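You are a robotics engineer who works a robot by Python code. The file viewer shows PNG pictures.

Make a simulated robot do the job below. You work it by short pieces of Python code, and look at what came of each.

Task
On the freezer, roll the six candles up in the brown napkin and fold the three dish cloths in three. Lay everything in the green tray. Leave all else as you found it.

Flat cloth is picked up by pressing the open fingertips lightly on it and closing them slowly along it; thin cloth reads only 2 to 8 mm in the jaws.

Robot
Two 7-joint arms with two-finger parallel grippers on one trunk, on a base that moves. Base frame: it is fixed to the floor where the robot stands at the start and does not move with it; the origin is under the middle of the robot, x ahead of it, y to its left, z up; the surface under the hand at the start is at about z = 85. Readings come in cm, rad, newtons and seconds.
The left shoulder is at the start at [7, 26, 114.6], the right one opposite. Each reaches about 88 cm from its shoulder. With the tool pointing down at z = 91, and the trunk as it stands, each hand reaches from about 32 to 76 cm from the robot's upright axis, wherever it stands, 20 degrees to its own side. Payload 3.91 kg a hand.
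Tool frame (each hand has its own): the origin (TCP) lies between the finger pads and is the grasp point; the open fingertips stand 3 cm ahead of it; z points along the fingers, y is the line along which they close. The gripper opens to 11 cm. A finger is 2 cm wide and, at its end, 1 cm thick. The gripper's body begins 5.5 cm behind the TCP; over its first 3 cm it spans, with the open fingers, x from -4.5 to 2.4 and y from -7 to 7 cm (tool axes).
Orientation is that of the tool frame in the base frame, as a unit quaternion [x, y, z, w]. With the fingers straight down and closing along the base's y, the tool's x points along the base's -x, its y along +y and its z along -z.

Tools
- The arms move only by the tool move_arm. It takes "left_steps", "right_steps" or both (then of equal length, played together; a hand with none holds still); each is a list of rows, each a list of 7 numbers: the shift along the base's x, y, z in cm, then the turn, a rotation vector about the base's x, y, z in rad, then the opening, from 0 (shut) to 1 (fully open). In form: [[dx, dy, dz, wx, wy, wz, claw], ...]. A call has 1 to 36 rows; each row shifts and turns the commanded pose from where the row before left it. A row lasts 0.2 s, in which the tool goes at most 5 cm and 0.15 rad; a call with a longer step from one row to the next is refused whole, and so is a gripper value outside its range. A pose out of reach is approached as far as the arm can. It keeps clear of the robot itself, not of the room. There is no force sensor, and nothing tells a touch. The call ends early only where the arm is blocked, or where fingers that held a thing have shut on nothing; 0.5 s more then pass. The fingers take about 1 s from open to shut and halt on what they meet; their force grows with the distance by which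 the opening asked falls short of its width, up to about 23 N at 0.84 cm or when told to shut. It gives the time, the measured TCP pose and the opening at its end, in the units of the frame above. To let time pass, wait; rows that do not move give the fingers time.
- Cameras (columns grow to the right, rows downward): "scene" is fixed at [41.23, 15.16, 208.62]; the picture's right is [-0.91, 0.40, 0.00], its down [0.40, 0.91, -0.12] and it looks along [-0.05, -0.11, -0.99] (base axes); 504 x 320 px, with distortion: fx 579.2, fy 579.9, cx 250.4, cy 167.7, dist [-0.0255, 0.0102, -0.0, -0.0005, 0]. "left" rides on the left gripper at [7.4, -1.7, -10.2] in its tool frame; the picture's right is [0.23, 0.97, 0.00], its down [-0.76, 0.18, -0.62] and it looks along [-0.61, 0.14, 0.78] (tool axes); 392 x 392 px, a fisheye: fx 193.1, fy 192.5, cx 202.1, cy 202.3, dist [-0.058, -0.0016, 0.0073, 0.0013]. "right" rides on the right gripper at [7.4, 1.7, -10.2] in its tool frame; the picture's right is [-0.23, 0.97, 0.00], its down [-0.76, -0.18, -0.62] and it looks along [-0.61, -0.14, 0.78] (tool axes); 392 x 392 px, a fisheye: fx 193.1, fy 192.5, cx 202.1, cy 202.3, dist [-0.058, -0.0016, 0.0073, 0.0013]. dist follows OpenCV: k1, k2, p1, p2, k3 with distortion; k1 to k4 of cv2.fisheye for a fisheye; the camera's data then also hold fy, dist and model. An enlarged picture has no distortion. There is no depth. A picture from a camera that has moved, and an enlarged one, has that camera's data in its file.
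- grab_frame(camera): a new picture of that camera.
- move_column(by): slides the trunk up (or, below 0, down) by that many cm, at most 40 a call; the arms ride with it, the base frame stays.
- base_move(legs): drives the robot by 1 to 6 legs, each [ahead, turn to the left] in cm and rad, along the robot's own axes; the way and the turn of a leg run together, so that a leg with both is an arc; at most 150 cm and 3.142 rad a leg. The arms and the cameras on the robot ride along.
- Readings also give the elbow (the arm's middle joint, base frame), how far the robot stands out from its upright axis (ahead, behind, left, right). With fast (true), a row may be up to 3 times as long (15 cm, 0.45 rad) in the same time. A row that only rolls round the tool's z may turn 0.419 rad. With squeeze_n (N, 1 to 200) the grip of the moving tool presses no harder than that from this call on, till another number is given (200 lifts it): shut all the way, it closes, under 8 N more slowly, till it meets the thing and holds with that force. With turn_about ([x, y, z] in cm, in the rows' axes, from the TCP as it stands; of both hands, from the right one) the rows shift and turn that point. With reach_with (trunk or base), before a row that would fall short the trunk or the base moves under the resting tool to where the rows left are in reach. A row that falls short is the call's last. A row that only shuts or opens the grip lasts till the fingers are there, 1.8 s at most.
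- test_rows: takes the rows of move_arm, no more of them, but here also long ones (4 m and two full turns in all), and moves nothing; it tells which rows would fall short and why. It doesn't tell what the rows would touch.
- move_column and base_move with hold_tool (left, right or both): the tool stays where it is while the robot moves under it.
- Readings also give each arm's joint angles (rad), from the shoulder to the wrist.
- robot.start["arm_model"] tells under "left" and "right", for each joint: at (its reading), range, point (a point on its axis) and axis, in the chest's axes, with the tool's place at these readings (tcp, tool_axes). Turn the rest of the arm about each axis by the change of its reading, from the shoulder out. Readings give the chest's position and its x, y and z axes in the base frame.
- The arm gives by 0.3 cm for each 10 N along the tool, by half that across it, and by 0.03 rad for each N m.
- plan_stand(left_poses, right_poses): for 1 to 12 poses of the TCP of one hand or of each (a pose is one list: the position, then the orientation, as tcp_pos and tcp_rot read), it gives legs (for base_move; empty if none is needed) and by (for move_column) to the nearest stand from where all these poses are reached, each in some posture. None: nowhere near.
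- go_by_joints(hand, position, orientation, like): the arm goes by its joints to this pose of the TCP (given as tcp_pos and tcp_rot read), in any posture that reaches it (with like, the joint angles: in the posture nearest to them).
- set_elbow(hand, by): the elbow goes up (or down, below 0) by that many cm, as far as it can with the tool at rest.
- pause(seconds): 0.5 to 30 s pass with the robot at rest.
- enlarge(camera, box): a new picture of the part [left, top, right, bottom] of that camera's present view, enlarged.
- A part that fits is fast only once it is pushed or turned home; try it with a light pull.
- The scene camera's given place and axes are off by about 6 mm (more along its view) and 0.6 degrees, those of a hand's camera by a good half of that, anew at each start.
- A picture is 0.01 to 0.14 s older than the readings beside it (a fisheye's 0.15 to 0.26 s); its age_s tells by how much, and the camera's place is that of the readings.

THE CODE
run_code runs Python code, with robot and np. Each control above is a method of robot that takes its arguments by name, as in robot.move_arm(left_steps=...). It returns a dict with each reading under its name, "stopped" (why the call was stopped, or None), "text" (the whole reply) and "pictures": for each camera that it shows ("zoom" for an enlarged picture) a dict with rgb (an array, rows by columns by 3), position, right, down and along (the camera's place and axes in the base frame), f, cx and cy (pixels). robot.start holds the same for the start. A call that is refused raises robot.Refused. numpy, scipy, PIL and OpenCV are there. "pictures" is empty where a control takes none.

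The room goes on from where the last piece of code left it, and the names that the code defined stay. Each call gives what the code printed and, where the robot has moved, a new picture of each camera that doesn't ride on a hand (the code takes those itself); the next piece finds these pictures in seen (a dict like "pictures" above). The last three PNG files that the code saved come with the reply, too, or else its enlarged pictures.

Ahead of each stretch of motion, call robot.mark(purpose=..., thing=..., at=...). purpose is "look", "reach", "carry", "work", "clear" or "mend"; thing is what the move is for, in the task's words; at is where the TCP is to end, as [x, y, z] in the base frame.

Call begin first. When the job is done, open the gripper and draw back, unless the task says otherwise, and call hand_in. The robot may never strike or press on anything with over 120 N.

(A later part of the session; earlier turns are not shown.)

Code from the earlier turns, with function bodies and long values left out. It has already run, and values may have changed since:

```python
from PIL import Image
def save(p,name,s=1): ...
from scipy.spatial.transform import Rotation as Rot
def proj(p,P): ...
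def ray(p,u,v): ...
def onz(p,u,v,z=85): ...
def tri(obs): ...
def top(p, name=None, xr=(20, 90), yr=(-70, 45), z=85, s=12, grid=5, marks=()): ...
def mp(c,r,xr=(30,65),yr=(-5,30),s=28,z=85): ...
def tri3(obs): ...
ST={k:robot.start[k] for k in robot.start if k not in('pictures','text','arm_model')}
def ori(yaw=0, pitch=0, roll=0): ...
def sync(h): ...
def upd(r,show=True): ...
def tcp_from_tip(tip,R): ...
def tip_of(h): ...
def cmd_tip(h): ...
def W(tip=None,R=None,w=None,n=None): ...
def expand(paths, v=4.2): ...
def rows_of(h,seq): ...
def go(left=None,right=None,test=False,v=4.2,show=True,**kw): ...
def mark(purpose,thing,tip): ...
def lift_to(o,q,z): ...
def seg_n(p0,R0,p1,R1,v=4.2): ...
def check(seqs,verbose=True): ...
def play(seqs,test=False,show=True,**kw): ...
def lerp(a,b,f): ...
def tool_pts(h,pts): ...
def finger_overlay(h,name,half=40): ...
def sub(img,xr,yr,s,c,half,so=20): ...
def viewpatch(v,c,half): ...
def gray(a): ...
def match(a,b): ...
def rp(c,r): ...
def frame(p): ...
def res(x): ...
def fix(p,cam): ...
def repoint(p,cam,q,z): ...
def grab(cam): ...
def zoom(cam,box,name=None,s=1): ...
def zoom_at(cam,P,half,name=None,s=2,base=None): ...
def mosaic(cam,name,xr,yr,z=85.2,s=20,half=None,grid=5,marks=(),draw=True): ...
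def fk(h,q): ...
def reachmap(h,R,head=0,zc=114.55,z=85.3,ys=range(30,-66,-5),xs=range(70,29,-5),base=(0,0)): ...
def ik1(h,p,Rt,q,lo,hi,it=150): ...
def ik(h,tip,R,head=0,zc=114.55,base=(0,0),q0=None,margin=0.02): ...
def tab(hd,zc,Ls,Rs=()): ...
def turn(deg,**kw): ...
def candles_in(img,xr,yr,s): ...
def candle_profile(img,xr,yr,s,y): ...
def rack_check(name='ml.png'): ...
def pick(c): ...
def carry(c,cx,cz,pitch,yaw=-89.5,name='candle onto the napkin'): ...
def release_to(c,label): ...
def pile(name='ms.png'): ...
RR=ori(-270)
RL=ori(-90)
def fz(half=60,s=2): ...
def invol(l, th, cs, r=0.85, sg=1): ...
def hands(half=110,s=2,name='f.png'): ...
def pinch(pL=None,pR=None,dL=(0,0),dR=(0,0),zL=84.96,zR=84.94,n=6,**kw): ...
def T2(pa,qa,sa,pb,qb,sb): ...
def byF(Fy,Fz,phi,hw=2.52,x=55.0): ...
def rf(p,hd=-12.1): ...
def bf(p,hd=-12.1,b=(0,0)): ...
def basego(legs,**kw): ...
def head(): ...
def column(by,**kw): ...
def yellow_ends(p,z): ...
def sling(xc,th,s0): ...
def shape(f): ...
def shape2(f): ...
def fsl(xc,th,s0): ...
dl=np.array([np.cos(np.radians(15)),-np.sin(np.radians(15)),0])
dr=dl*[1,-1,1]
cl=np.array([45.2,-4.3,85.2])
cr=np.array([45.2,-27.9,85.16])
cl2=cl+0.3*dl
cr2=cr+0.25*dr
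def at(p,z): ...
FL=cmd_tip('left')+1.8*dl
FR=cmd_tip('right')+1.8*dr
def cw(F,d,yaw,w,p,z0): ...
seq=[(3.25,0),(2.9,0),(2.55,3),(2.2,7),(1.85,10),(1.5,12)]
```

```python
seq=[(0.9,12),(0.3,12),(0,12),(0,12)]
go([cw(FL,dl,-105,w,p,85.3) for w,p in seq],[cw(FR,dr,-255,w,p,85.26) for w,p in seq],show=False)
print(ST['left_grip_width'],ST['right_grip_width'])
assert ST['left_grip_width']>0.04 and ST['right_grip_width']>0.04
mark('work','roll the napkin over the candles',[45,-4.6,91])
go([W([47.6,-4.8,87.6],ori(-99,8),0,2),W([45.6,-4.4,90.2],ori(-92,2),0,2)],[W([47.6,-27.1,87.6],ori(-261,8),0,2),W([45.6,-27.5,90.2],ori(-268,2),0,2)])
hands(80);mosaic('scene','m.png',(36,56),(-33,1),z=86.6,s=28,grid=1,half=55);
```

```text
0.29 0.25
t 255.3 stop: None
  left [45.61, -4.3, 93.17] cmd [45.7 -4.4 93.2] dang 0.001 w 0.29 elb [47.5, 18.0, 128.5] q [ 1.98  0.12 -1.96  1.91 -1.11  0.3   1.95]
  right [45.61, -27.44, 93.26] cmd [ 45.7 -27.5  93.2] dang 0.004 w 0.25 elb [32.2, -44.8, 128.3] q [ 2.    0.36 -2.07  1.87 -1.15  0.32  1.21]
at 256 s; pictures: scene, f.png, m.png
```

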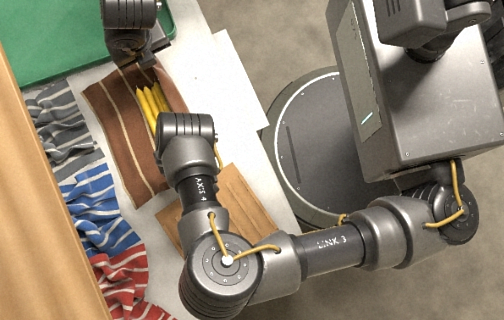

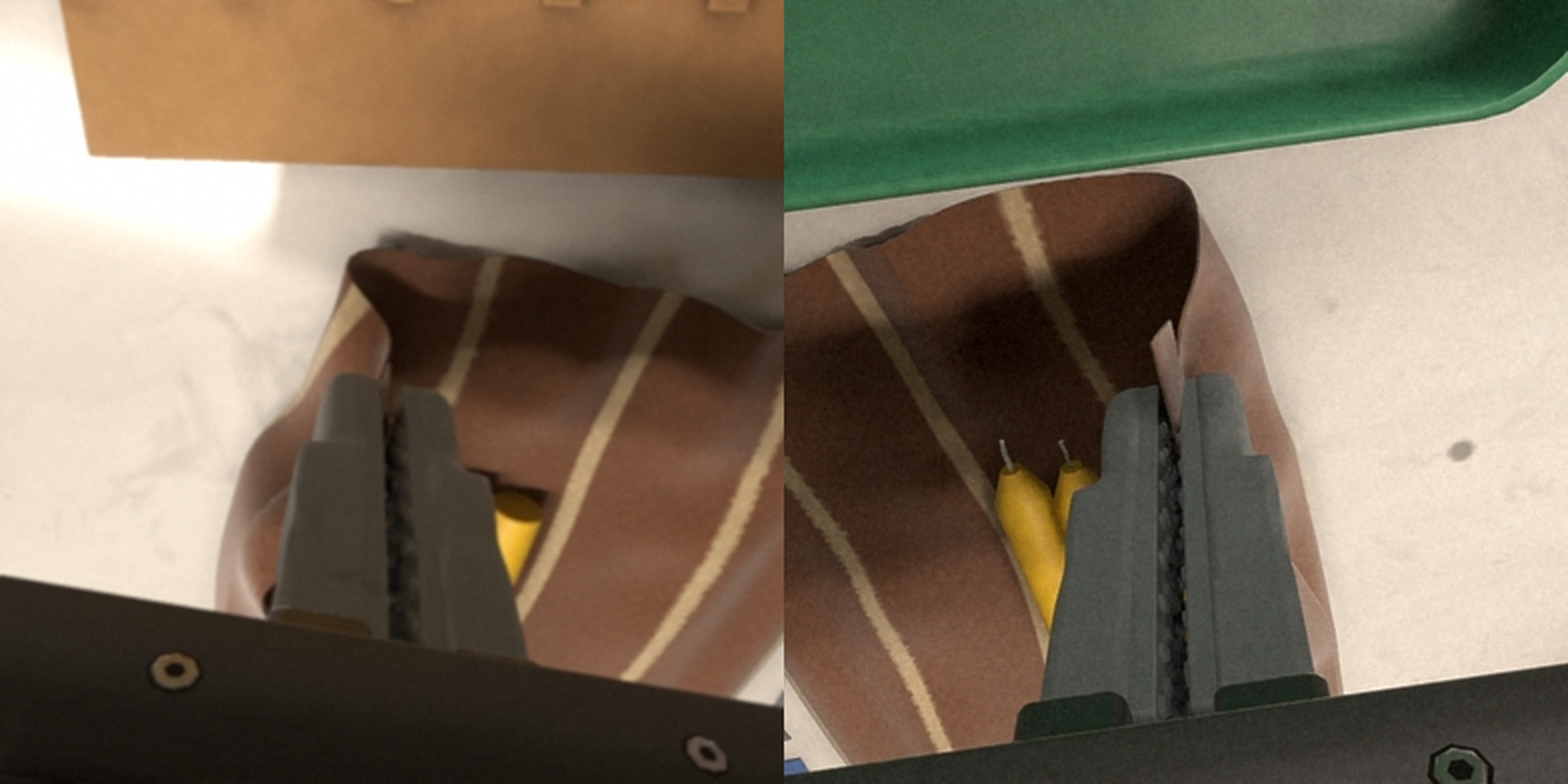

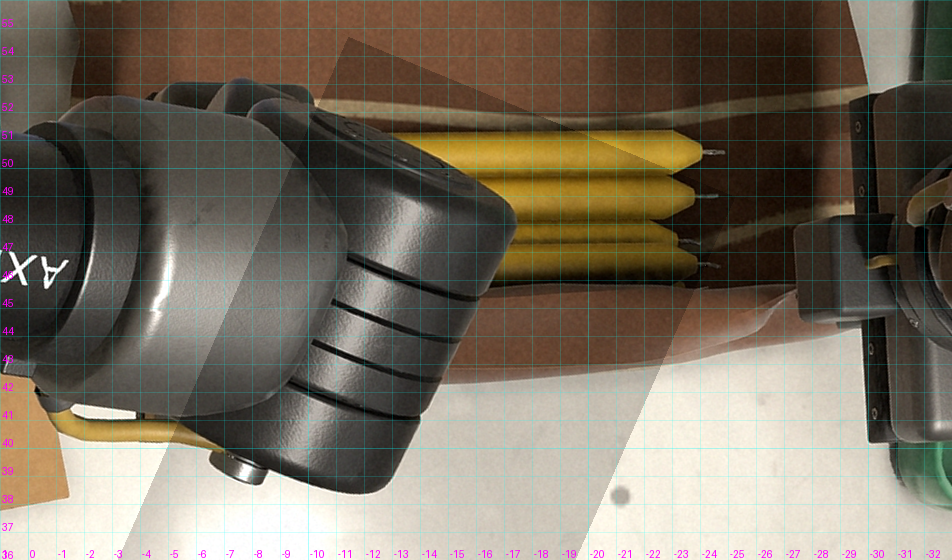

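```python
a=zoom_at('left',tool_pts('left',[0.8,0,2.2]),33);b=zoom_at('right',tool_pts('right',[0.8,0,2.2]),33);save(np.hstack([a['rgb'],b['rgb']]),'f.png',2)
c_=zoom_at('scene',[45,-22,89],42,'s.png',2)
```

```text
at 256 s; pictures: f.png, s.png
```

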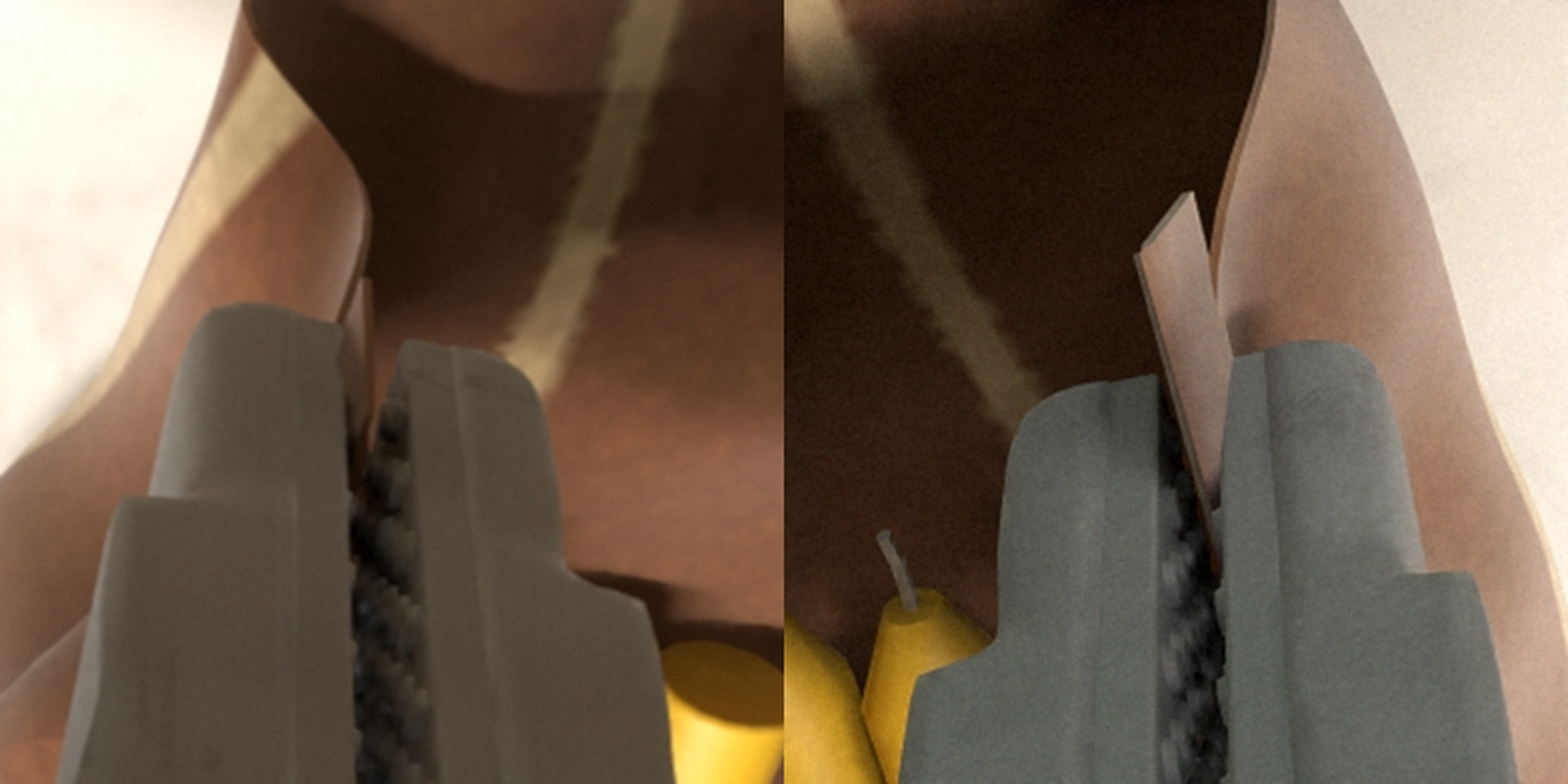

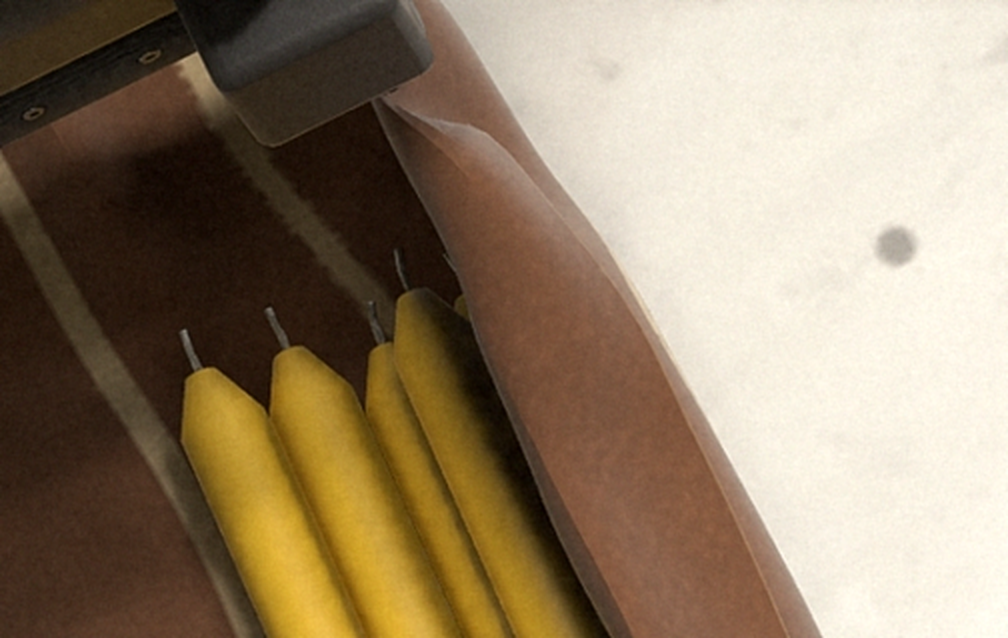

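```python
mark('work','roll the napkin over the candles',[44.2,-3.5,92.8])
go([W([44.8,-3.9,91.6],RL,0,2),W([44.2,-3.5,92.8],RL,0,2)],[W([44.8,-27.9,91.6],RR,0,2),W([44.2,-28.2,92.8],RR,0,2)])
hands(90);mosaic('scene','m.png',(36,56),(-33,1),z=86.6,s=28,grid=1,half=55);c_=zoom_at('scene',[45,-22,89],50,'s.png',2)
```

```text
t 256.9 stop: None
  left [44.09, -3.49, 95.76] cmd [44.2 -3.5 95.8] dang 0.003 w 0.29 elb [46.8, 19.0, 130.5] q [ 2.03  0.14 -1.91  2.   -1.14  0.31  2.06]
  right [44.15, -28.15, 95.88] cmd [ 44.2 -28.2  95.8] dang 0.003 w 0.25 elb [30.5, -46.4, 130.0] q [ 2.05  0.42 -2.04  1.96 -1.17  0.31  1.29]
at 257 s; pictures: scene, f.png, m.png, s.png
```

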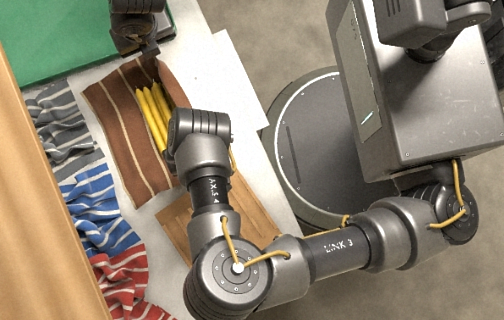

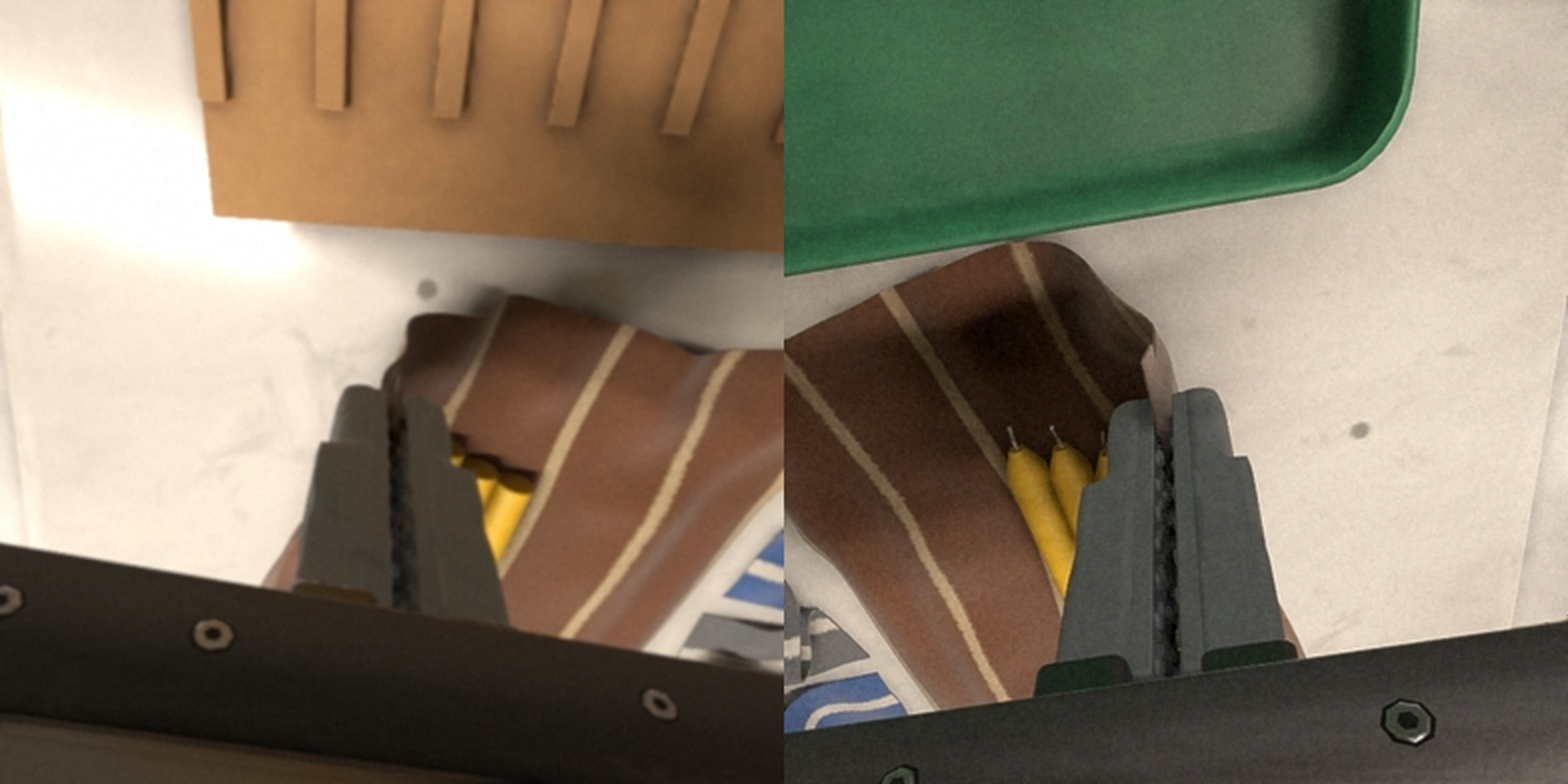

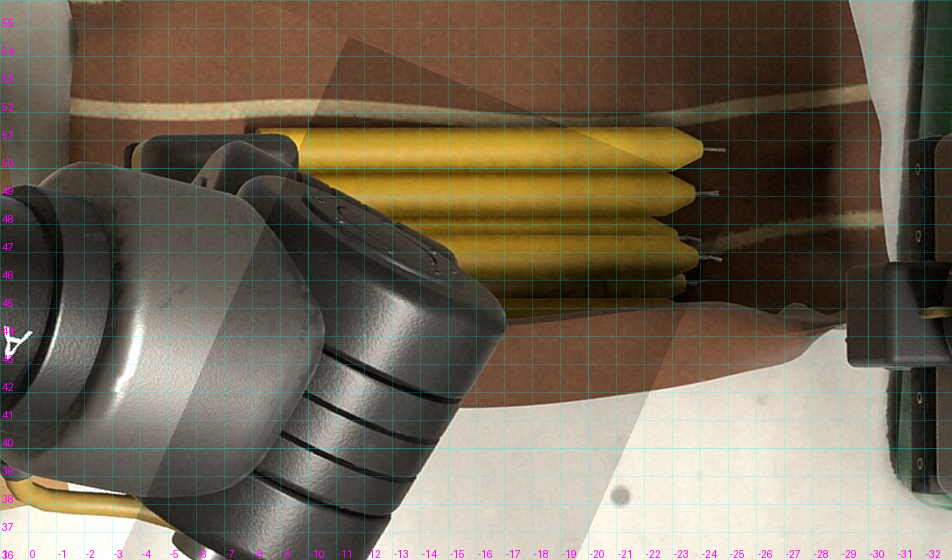

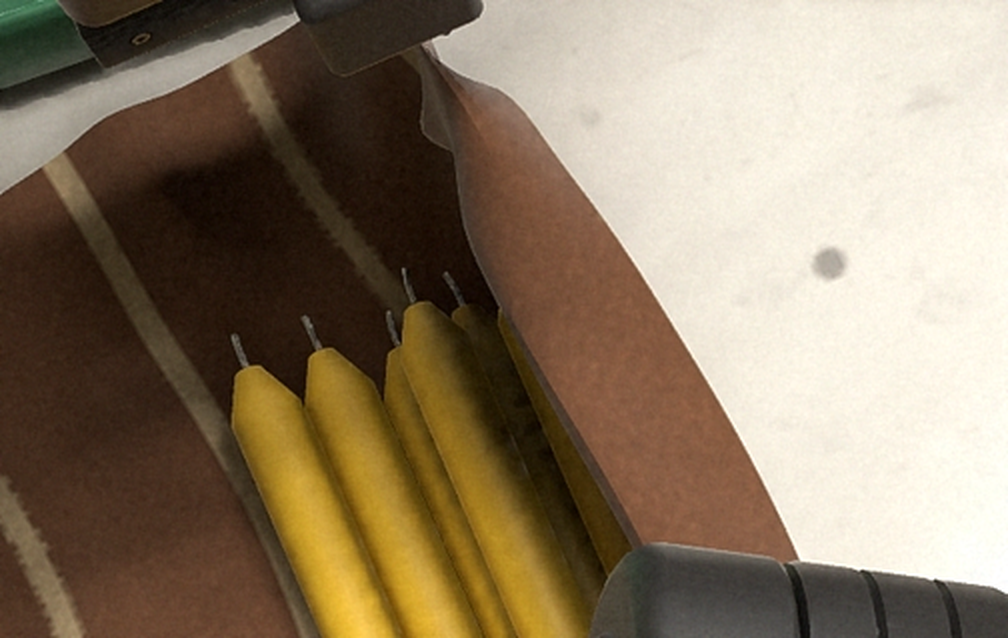

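```python
go([W([44.4,-2.85,93.7],RL,0,3)],[W([44.4,-28.85,93.7],RR,0,3)])
mosaic('scene','m.png',(36,56),(-33,1),z=86.6,s=28,grid=1,half=55);c_=zoom_at('scene',[45,-22,89],50,'s.png',2);hands(90);
```

```text
t 258.1 stop: None
  left [44.36, -2.84, 96.68] cmd [44.4  -2.85 96.7 ] dang 0.006 w 0.29 elb [46.6, 19.9, 131.1] q [ 2.05  0.17 -1.9   2.01 -1.14  0.33  2.05]
  right [44.31, -28.82, 96.76] cmd [ 44.4  -28.85  96.7 ] dang 0.005 w 0.25 elb [29.9, -46.8, 130.5] q [ 2.07  0.43 -2.03  1.96 -1.18  0.33  1.27]
at 258 s; pictures: scene, m.png, s.png, f.png
```

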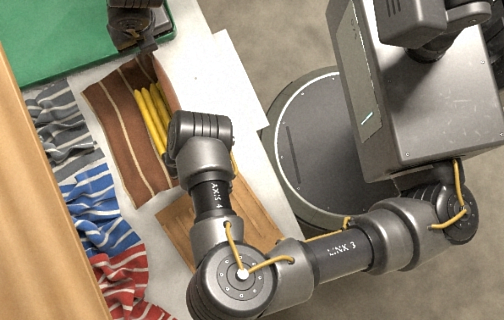

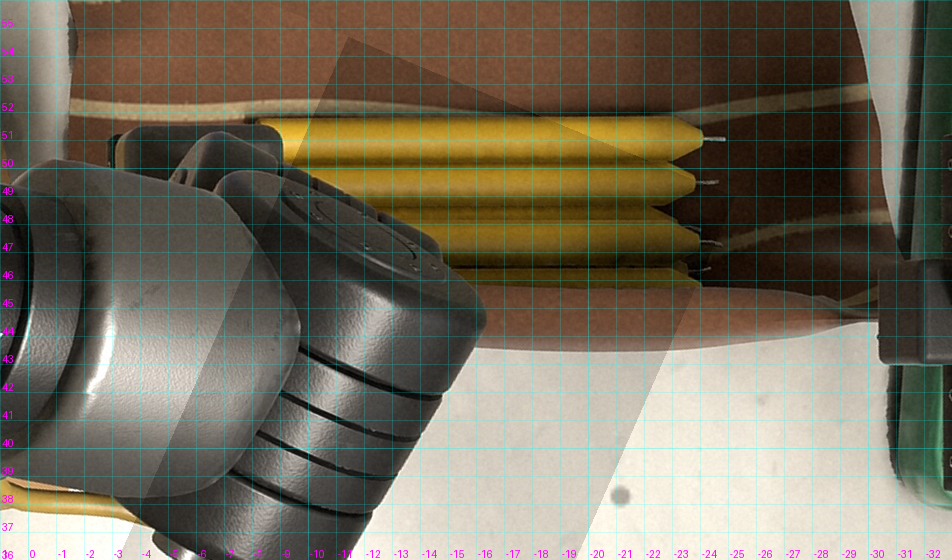

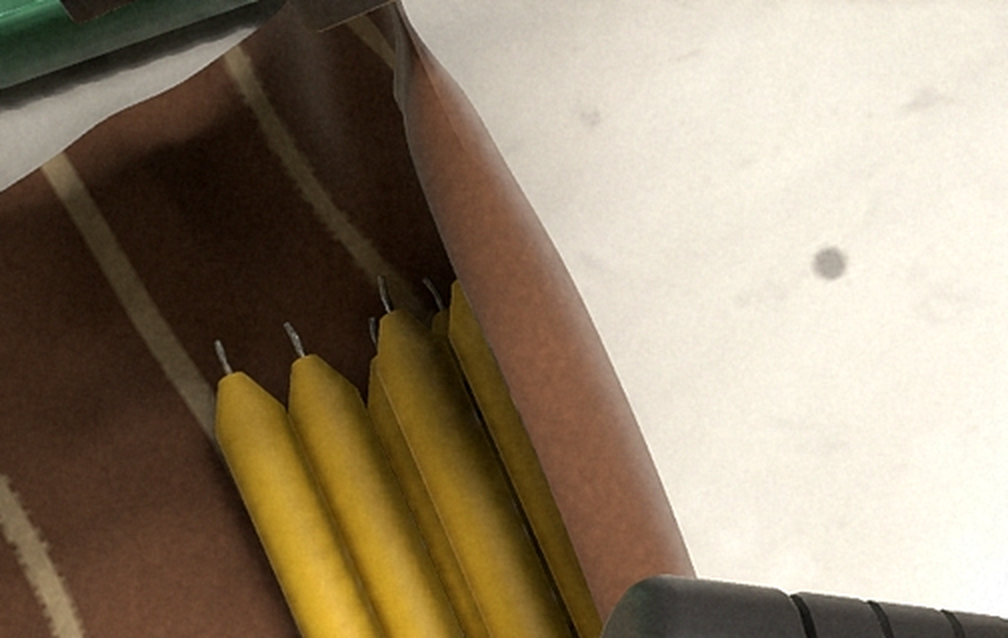

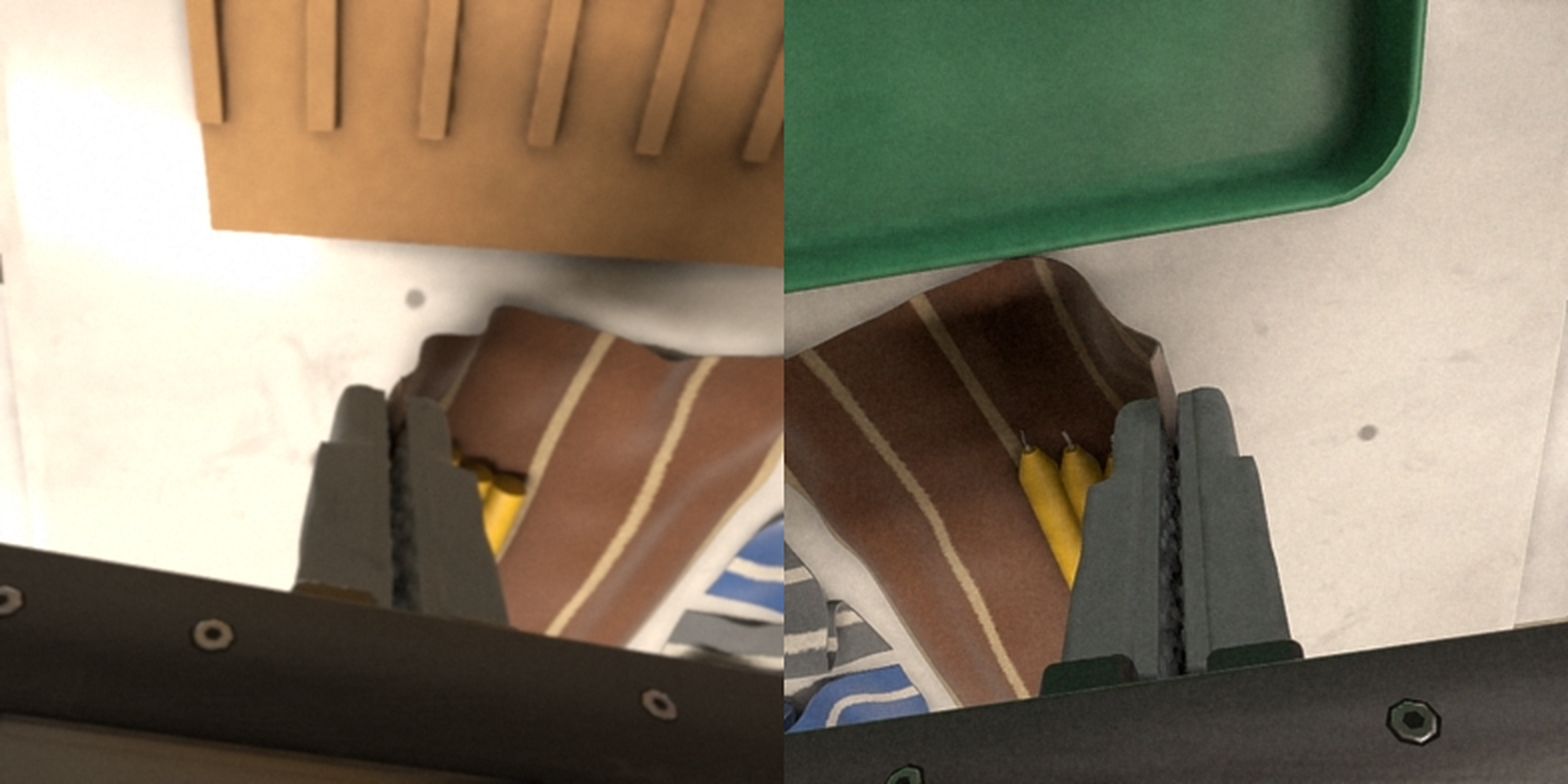

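```python
wl=[];wr=[]
for th,f,pt in [(98,.2,2),(111,.27,5),(124,.35,9),(137,.44,13),(150,.54,16),(163,.65,19),(176,.77,21),(190,.89,22),(205,1,22)]:
    a=invol(9.75,th,shape(f));print(a.round(1))
    wl.append(W([a[0],-2.7,a[1]],ori(-90,pt),0,1));wr.append(W([a[0],-29.0,a[1]],ori(-270,pt),0,1))
mark('work','roll the napkin over the candles',wl[-1]['tip'])
go(wl,wr)
hands(100);mosaic('scene','m.png',(40,64),(-33,1),z=86.5,s=28,grid=1,half=55);
```

```text
[45.8 94.2]
[47.4 93.9]
[48.9 93.2]
[50.2 92.3]
[51.2 91.2]
[52.  89.9]
[52.3 88.5]
[52.4 87.6]
[52.2 86.7]
t 260.4 stop: None
  left [53.21, -2.69, 89.46] cmd [53.35 -2.7  89.47] dang 0.002 w 0.29 elb [49.0, 16.7, 123.2] q [ 1.84  0.09 -2.15  1.35 -1.13  0.76  1.47]
  right [53.25, -28.88, 89.51] cmd [ 53.35 -29.    89.47] dang 0.005 w 0.25 elb [38.5, -31.9, 121.9] q [ 1.83 -0.03 -2.42  0.99 -1.32  0.93  0.63]
at 260 s; pictures: scene, f.png, m.png
```

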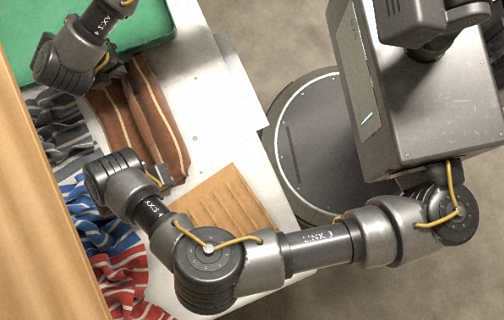

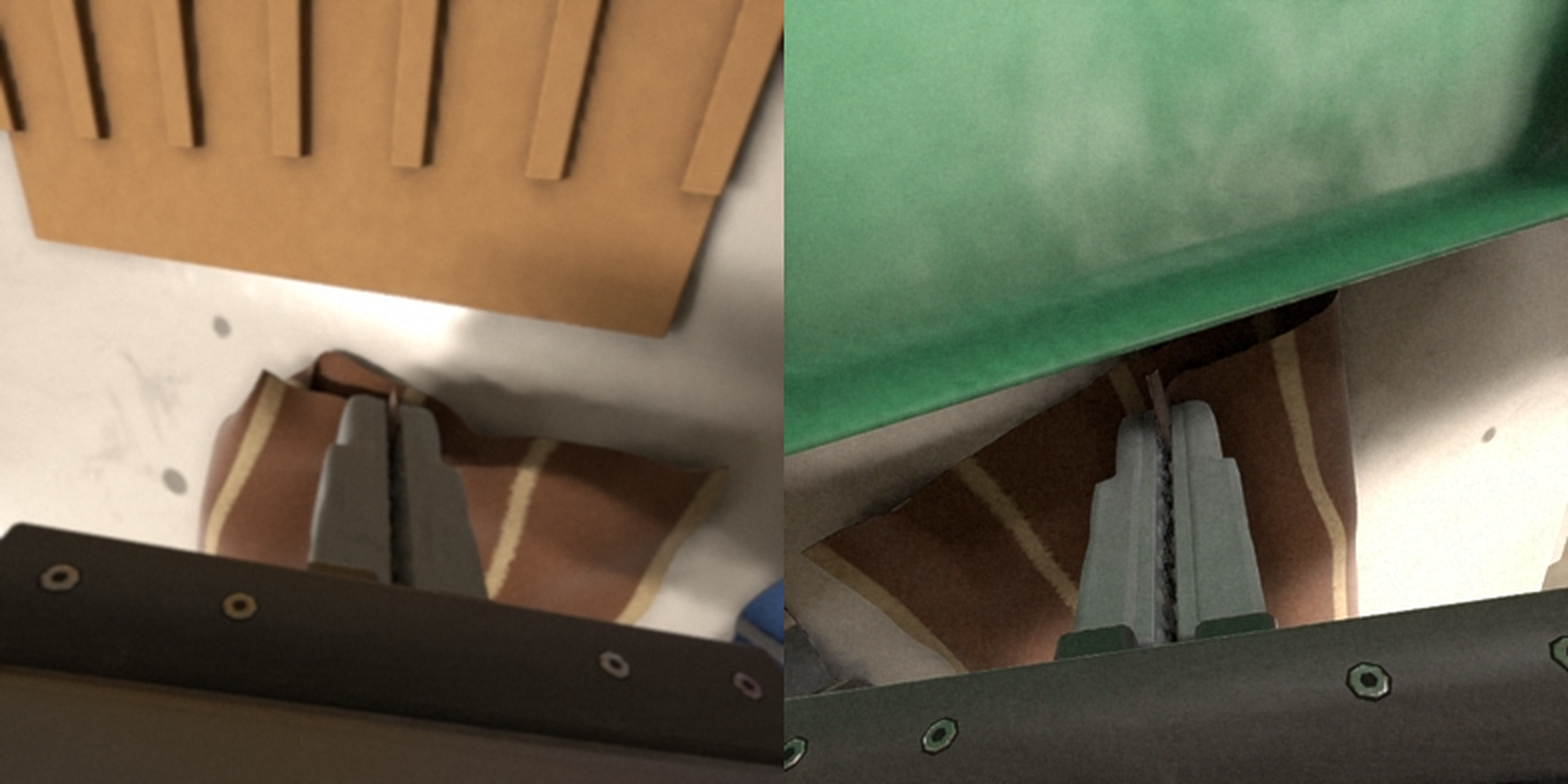

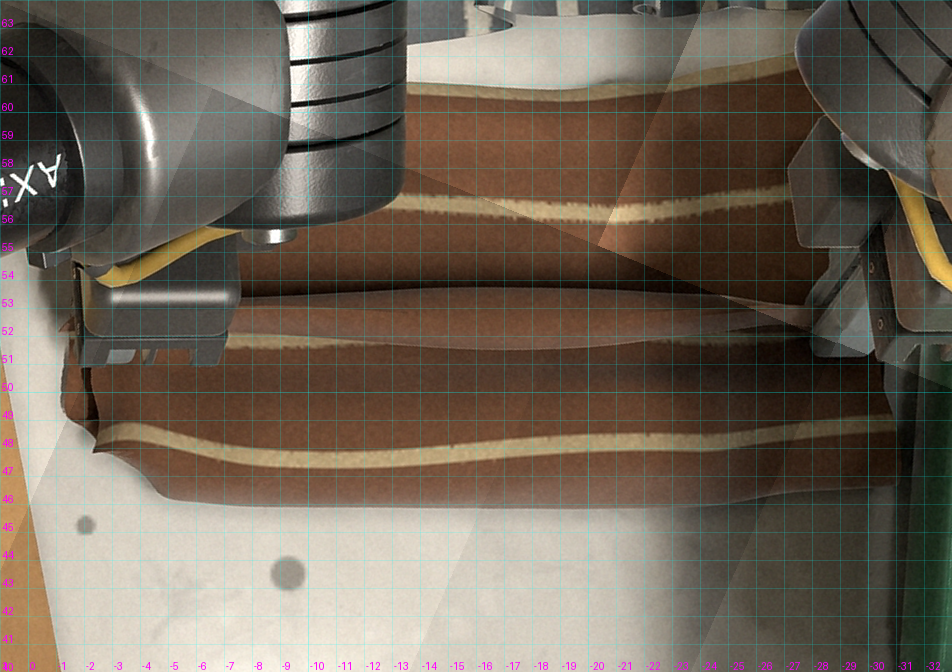

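```python
mark('work','roll the napkin over the candles',[54,-2.5,86.4])
go([W([53.9,-2.55,86.5],ori(-90,22),0,3)],[W([54.1,-29.15,86.5],ori(-270,21),0,3)])
hands(100);mosaic('scene','m.png',(40,64),(-33,1),z=86.5,s=28,grid=1,half=55);
```

```text
t 261.5 stop: None
  left [55.01, -2.58, 89.31] cmd [55.02 -2.55 89.28] dang 0.002 w 0.29 elb [48.8, 15.6, 122.9] q [ 1.84  0.06 -2.19  1.26 -1.13  0.81  1.4 ]
  right [55.11, -28.99, 89.39] cmd [ 55.18 -29.15  89.3 ] dang 0.005 w 0.25 elb [39.0, -29.5, 120.71] q [ 1.8  -0.1  -2.54  0.85 -1.29  1.04  0.58]
at 262 s; pictures: scene, f.png, m.png
```

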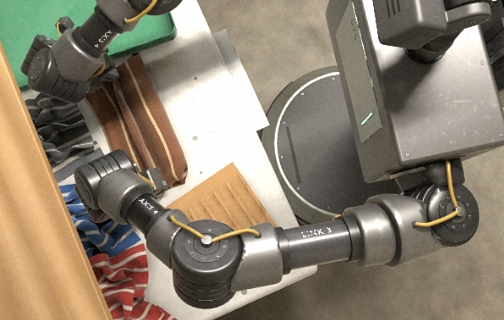

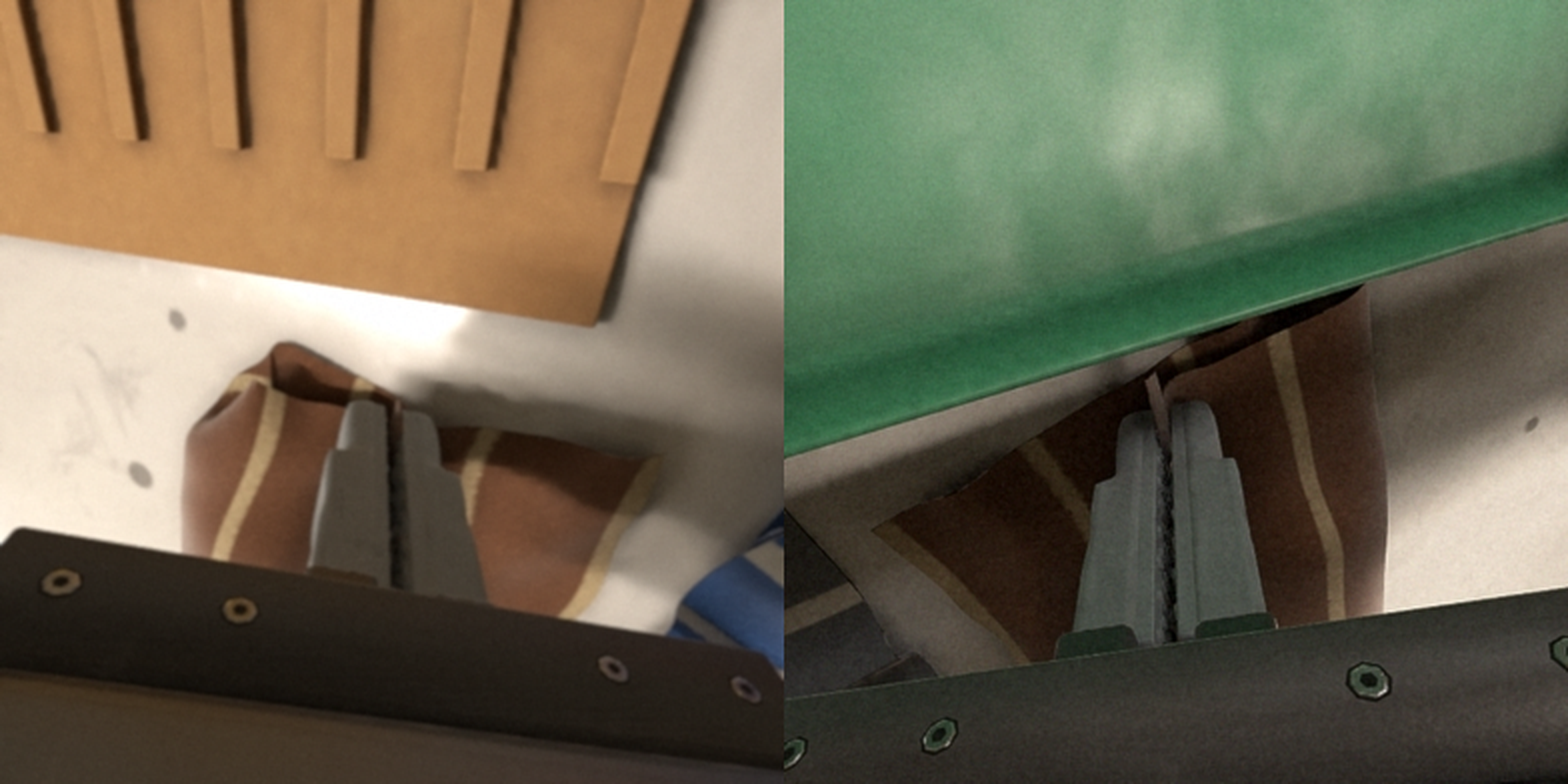

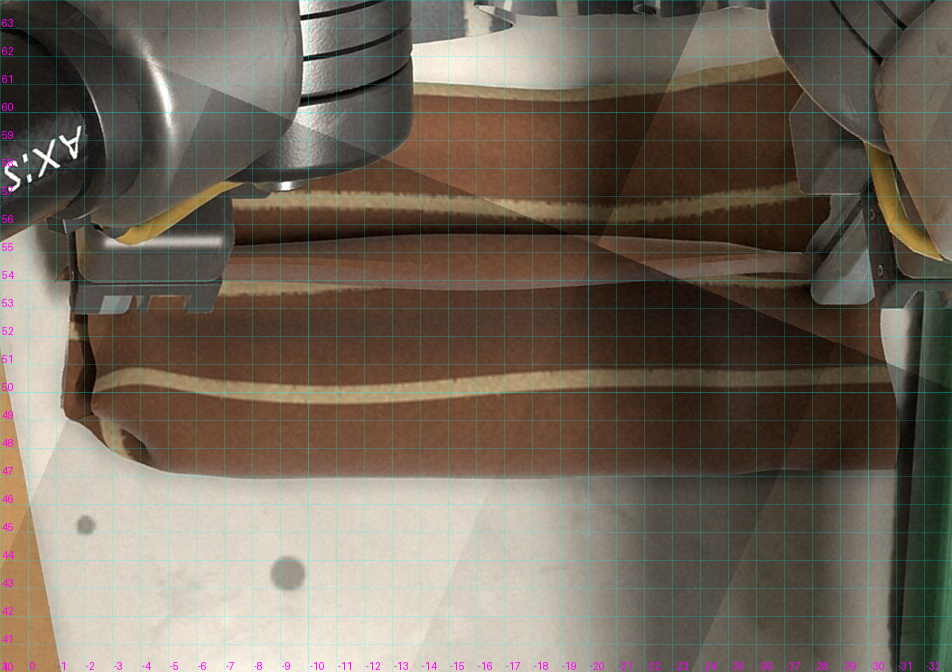

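```python
mark('work','smooth the napkin edge',[58.5,-3,85.7])
go([W([54.3,-2.6,86.0],ori(-90,14),1.3,2),W([55.6,-2.7,85.7],ori(-90,5),1.8,2),W([58.6,-2.9,85.55],ori(-90,0),1.8,4),W([58.6,-3.4,88.5],None,2.0,1)],
   [W([54.5,-29.1,86.0],ori(-270,13),1.3,2),W([55.8,-29.0,85.7],ori(-270,5),1.8,2),W([58.8,-28.8,85.55],ori(-270,0),1.8,4),W([58.8,-28.3,88.5],None,2.0,1)])
hands(100);mosaic('scene','m.png',(40,64),(-33,1),z=86.0,s=28,grid=1,half=55);
```

```text
t 264.2 stop: None
  left [58.5, -3.33, 91.54] cmd [58.6 -3.4 91.5] dang 0.003 w 1.84 elb [48.1, 17.1, 126.3] q [ 1.93  0.1  -2.14  1.45 -1.08  0.42  1.57]
  right [58.63, -28.28, 91.55] cmd [ 58.8 -28.3  91.5] dang 0.005 w 1.98 elb [36.8, -37.7, 124.1] q [ 1.87  0.14 -2.14  1.2  -1.17  0.46  0.86]
at 264 s; pictures: scene, f.png, m.png
```

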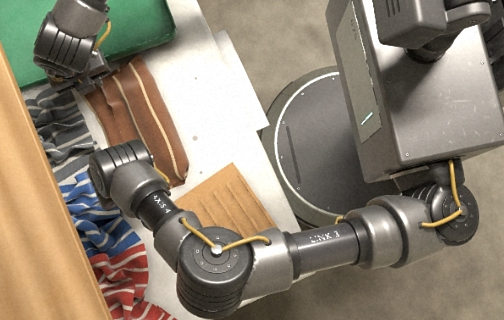

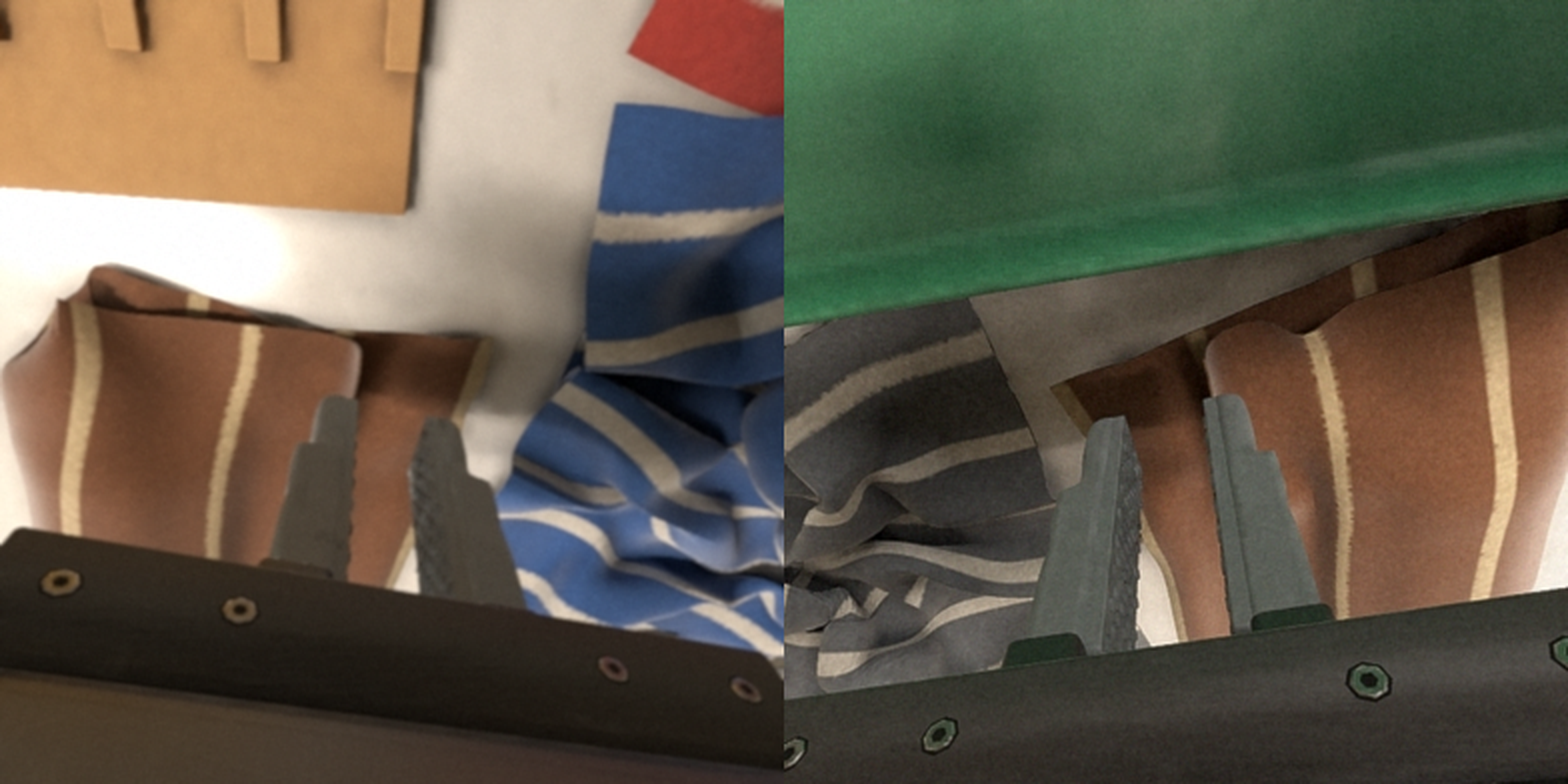

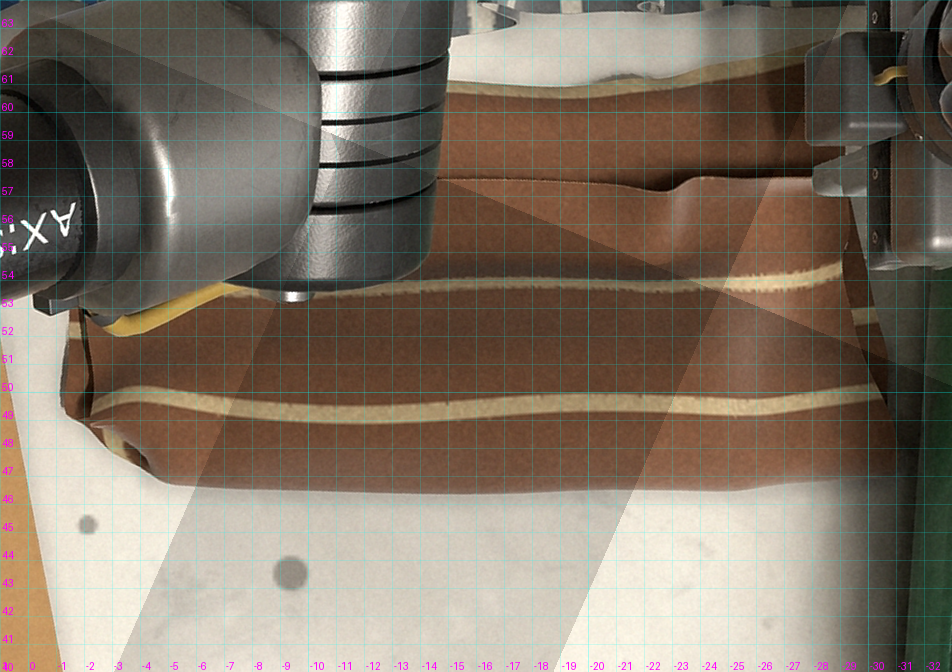

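```python
mosaic('left','a.png',(42,64),(-14,1),z=86.0,s=32,grid=1);mosaic('right','b.png',(42,64),(-32,-17),z=86.0,s=32,grid=1)
Image.fromarray(np.hstack([np.array(Image.open('a.png')),np.array(Image.open('b.png'))])).save('ab.png')
for c_ in('left','right'): print(grab(c_)['position'])
```

```text
[ 56.30610937   4.24986356 102.4886007 ]
[ 57.11368879 -35.91613394 101.38010925]
at 264 s; pictures: a.png, b.png, ab.png
```

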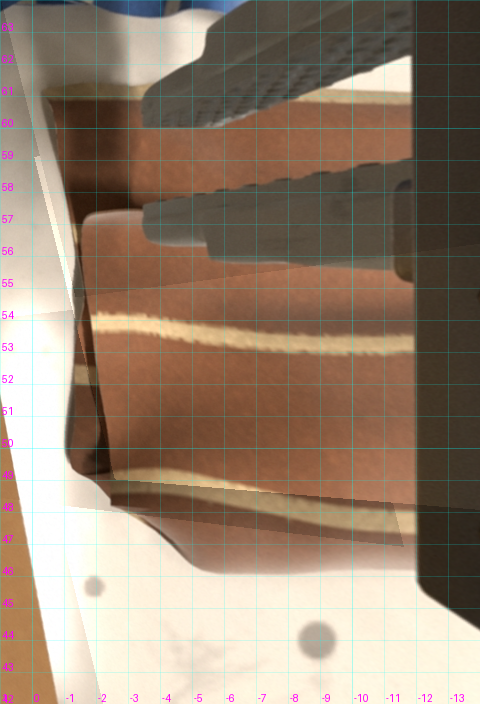

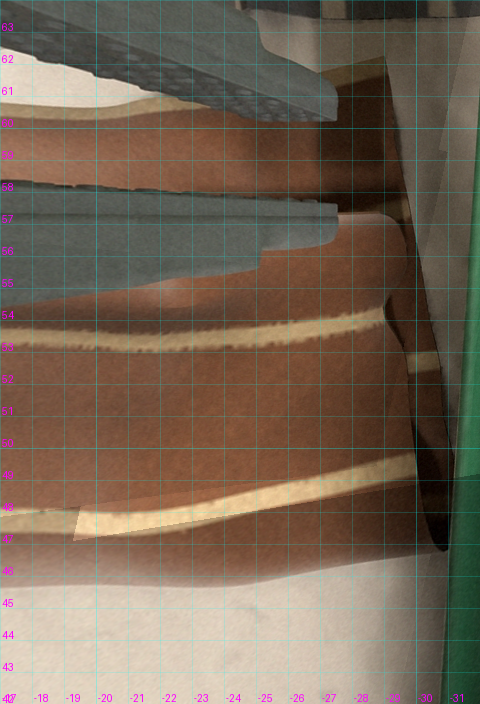

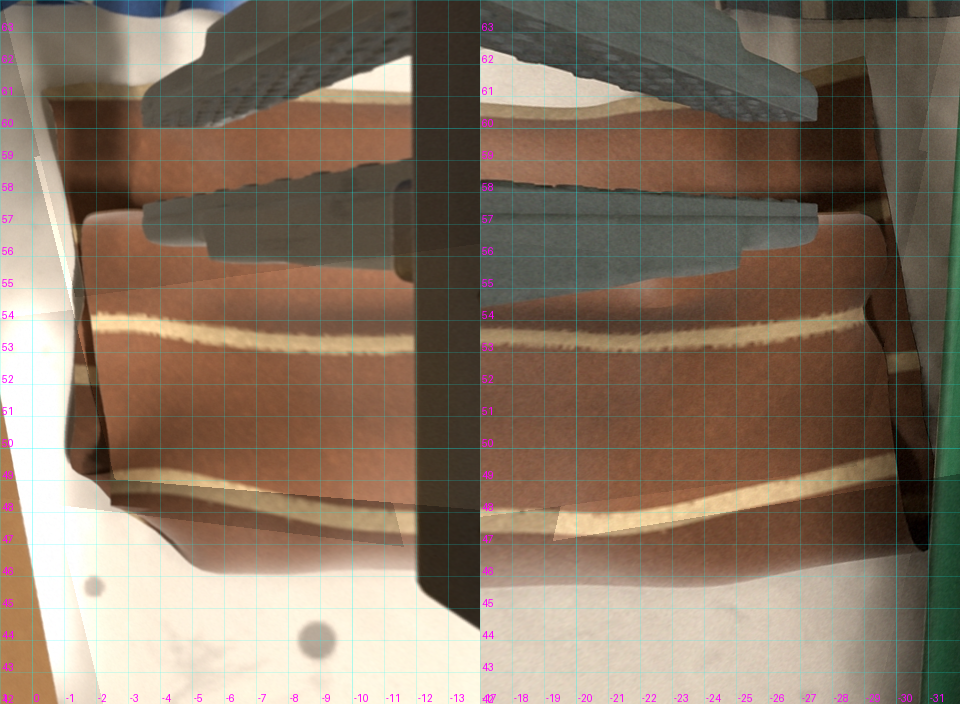

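```python
mark('work','roll the candles in the napkin',[53,-9,85.8])
go([W([57.6,-8.6,87.3],ori(-90,0,-6),0.5,2),W([56.6,-9.2,85.6],None,None,1),W([55.4,-9.2,85.5],None,None,2),W([53.0,-9.2,85.8],None,None,5)],
   [W([57.6,-22.2,87.3],ori(-270,0,6),0.5,2),W([56.7,-21.4,85.55],None,None,1),W([55.5,-21.4,85.45],None,None,2),W([53.1,-21.4,85.75],None,None,5)])
hands(100);mosaic('scene','m.png',(40,64),(-33,1),z=86.0,s=28,grid=1,half=55);
```

```text
t 266.6 stop: None
  left [52.95, -8.81, 88.78] cmd [53.   -8.89 88.78] dang 0.002 w 0.5 elb [48.6, 15.9, 124.0] q [ 1.86  0.07 -2.04  1.59 -1.01  0.26  1.76]
  right [52.96, -21.74, 88.79] cmd [ 53.1  -21.71  88.73] dang 0.004 w 0.47 elb [36.3, -40.3, 122.4] q [ 1.82  0.22 -2.    1.53 -1.11  0.3   1.12]
at 267 s; pictures: scene, f.png, m.png
```

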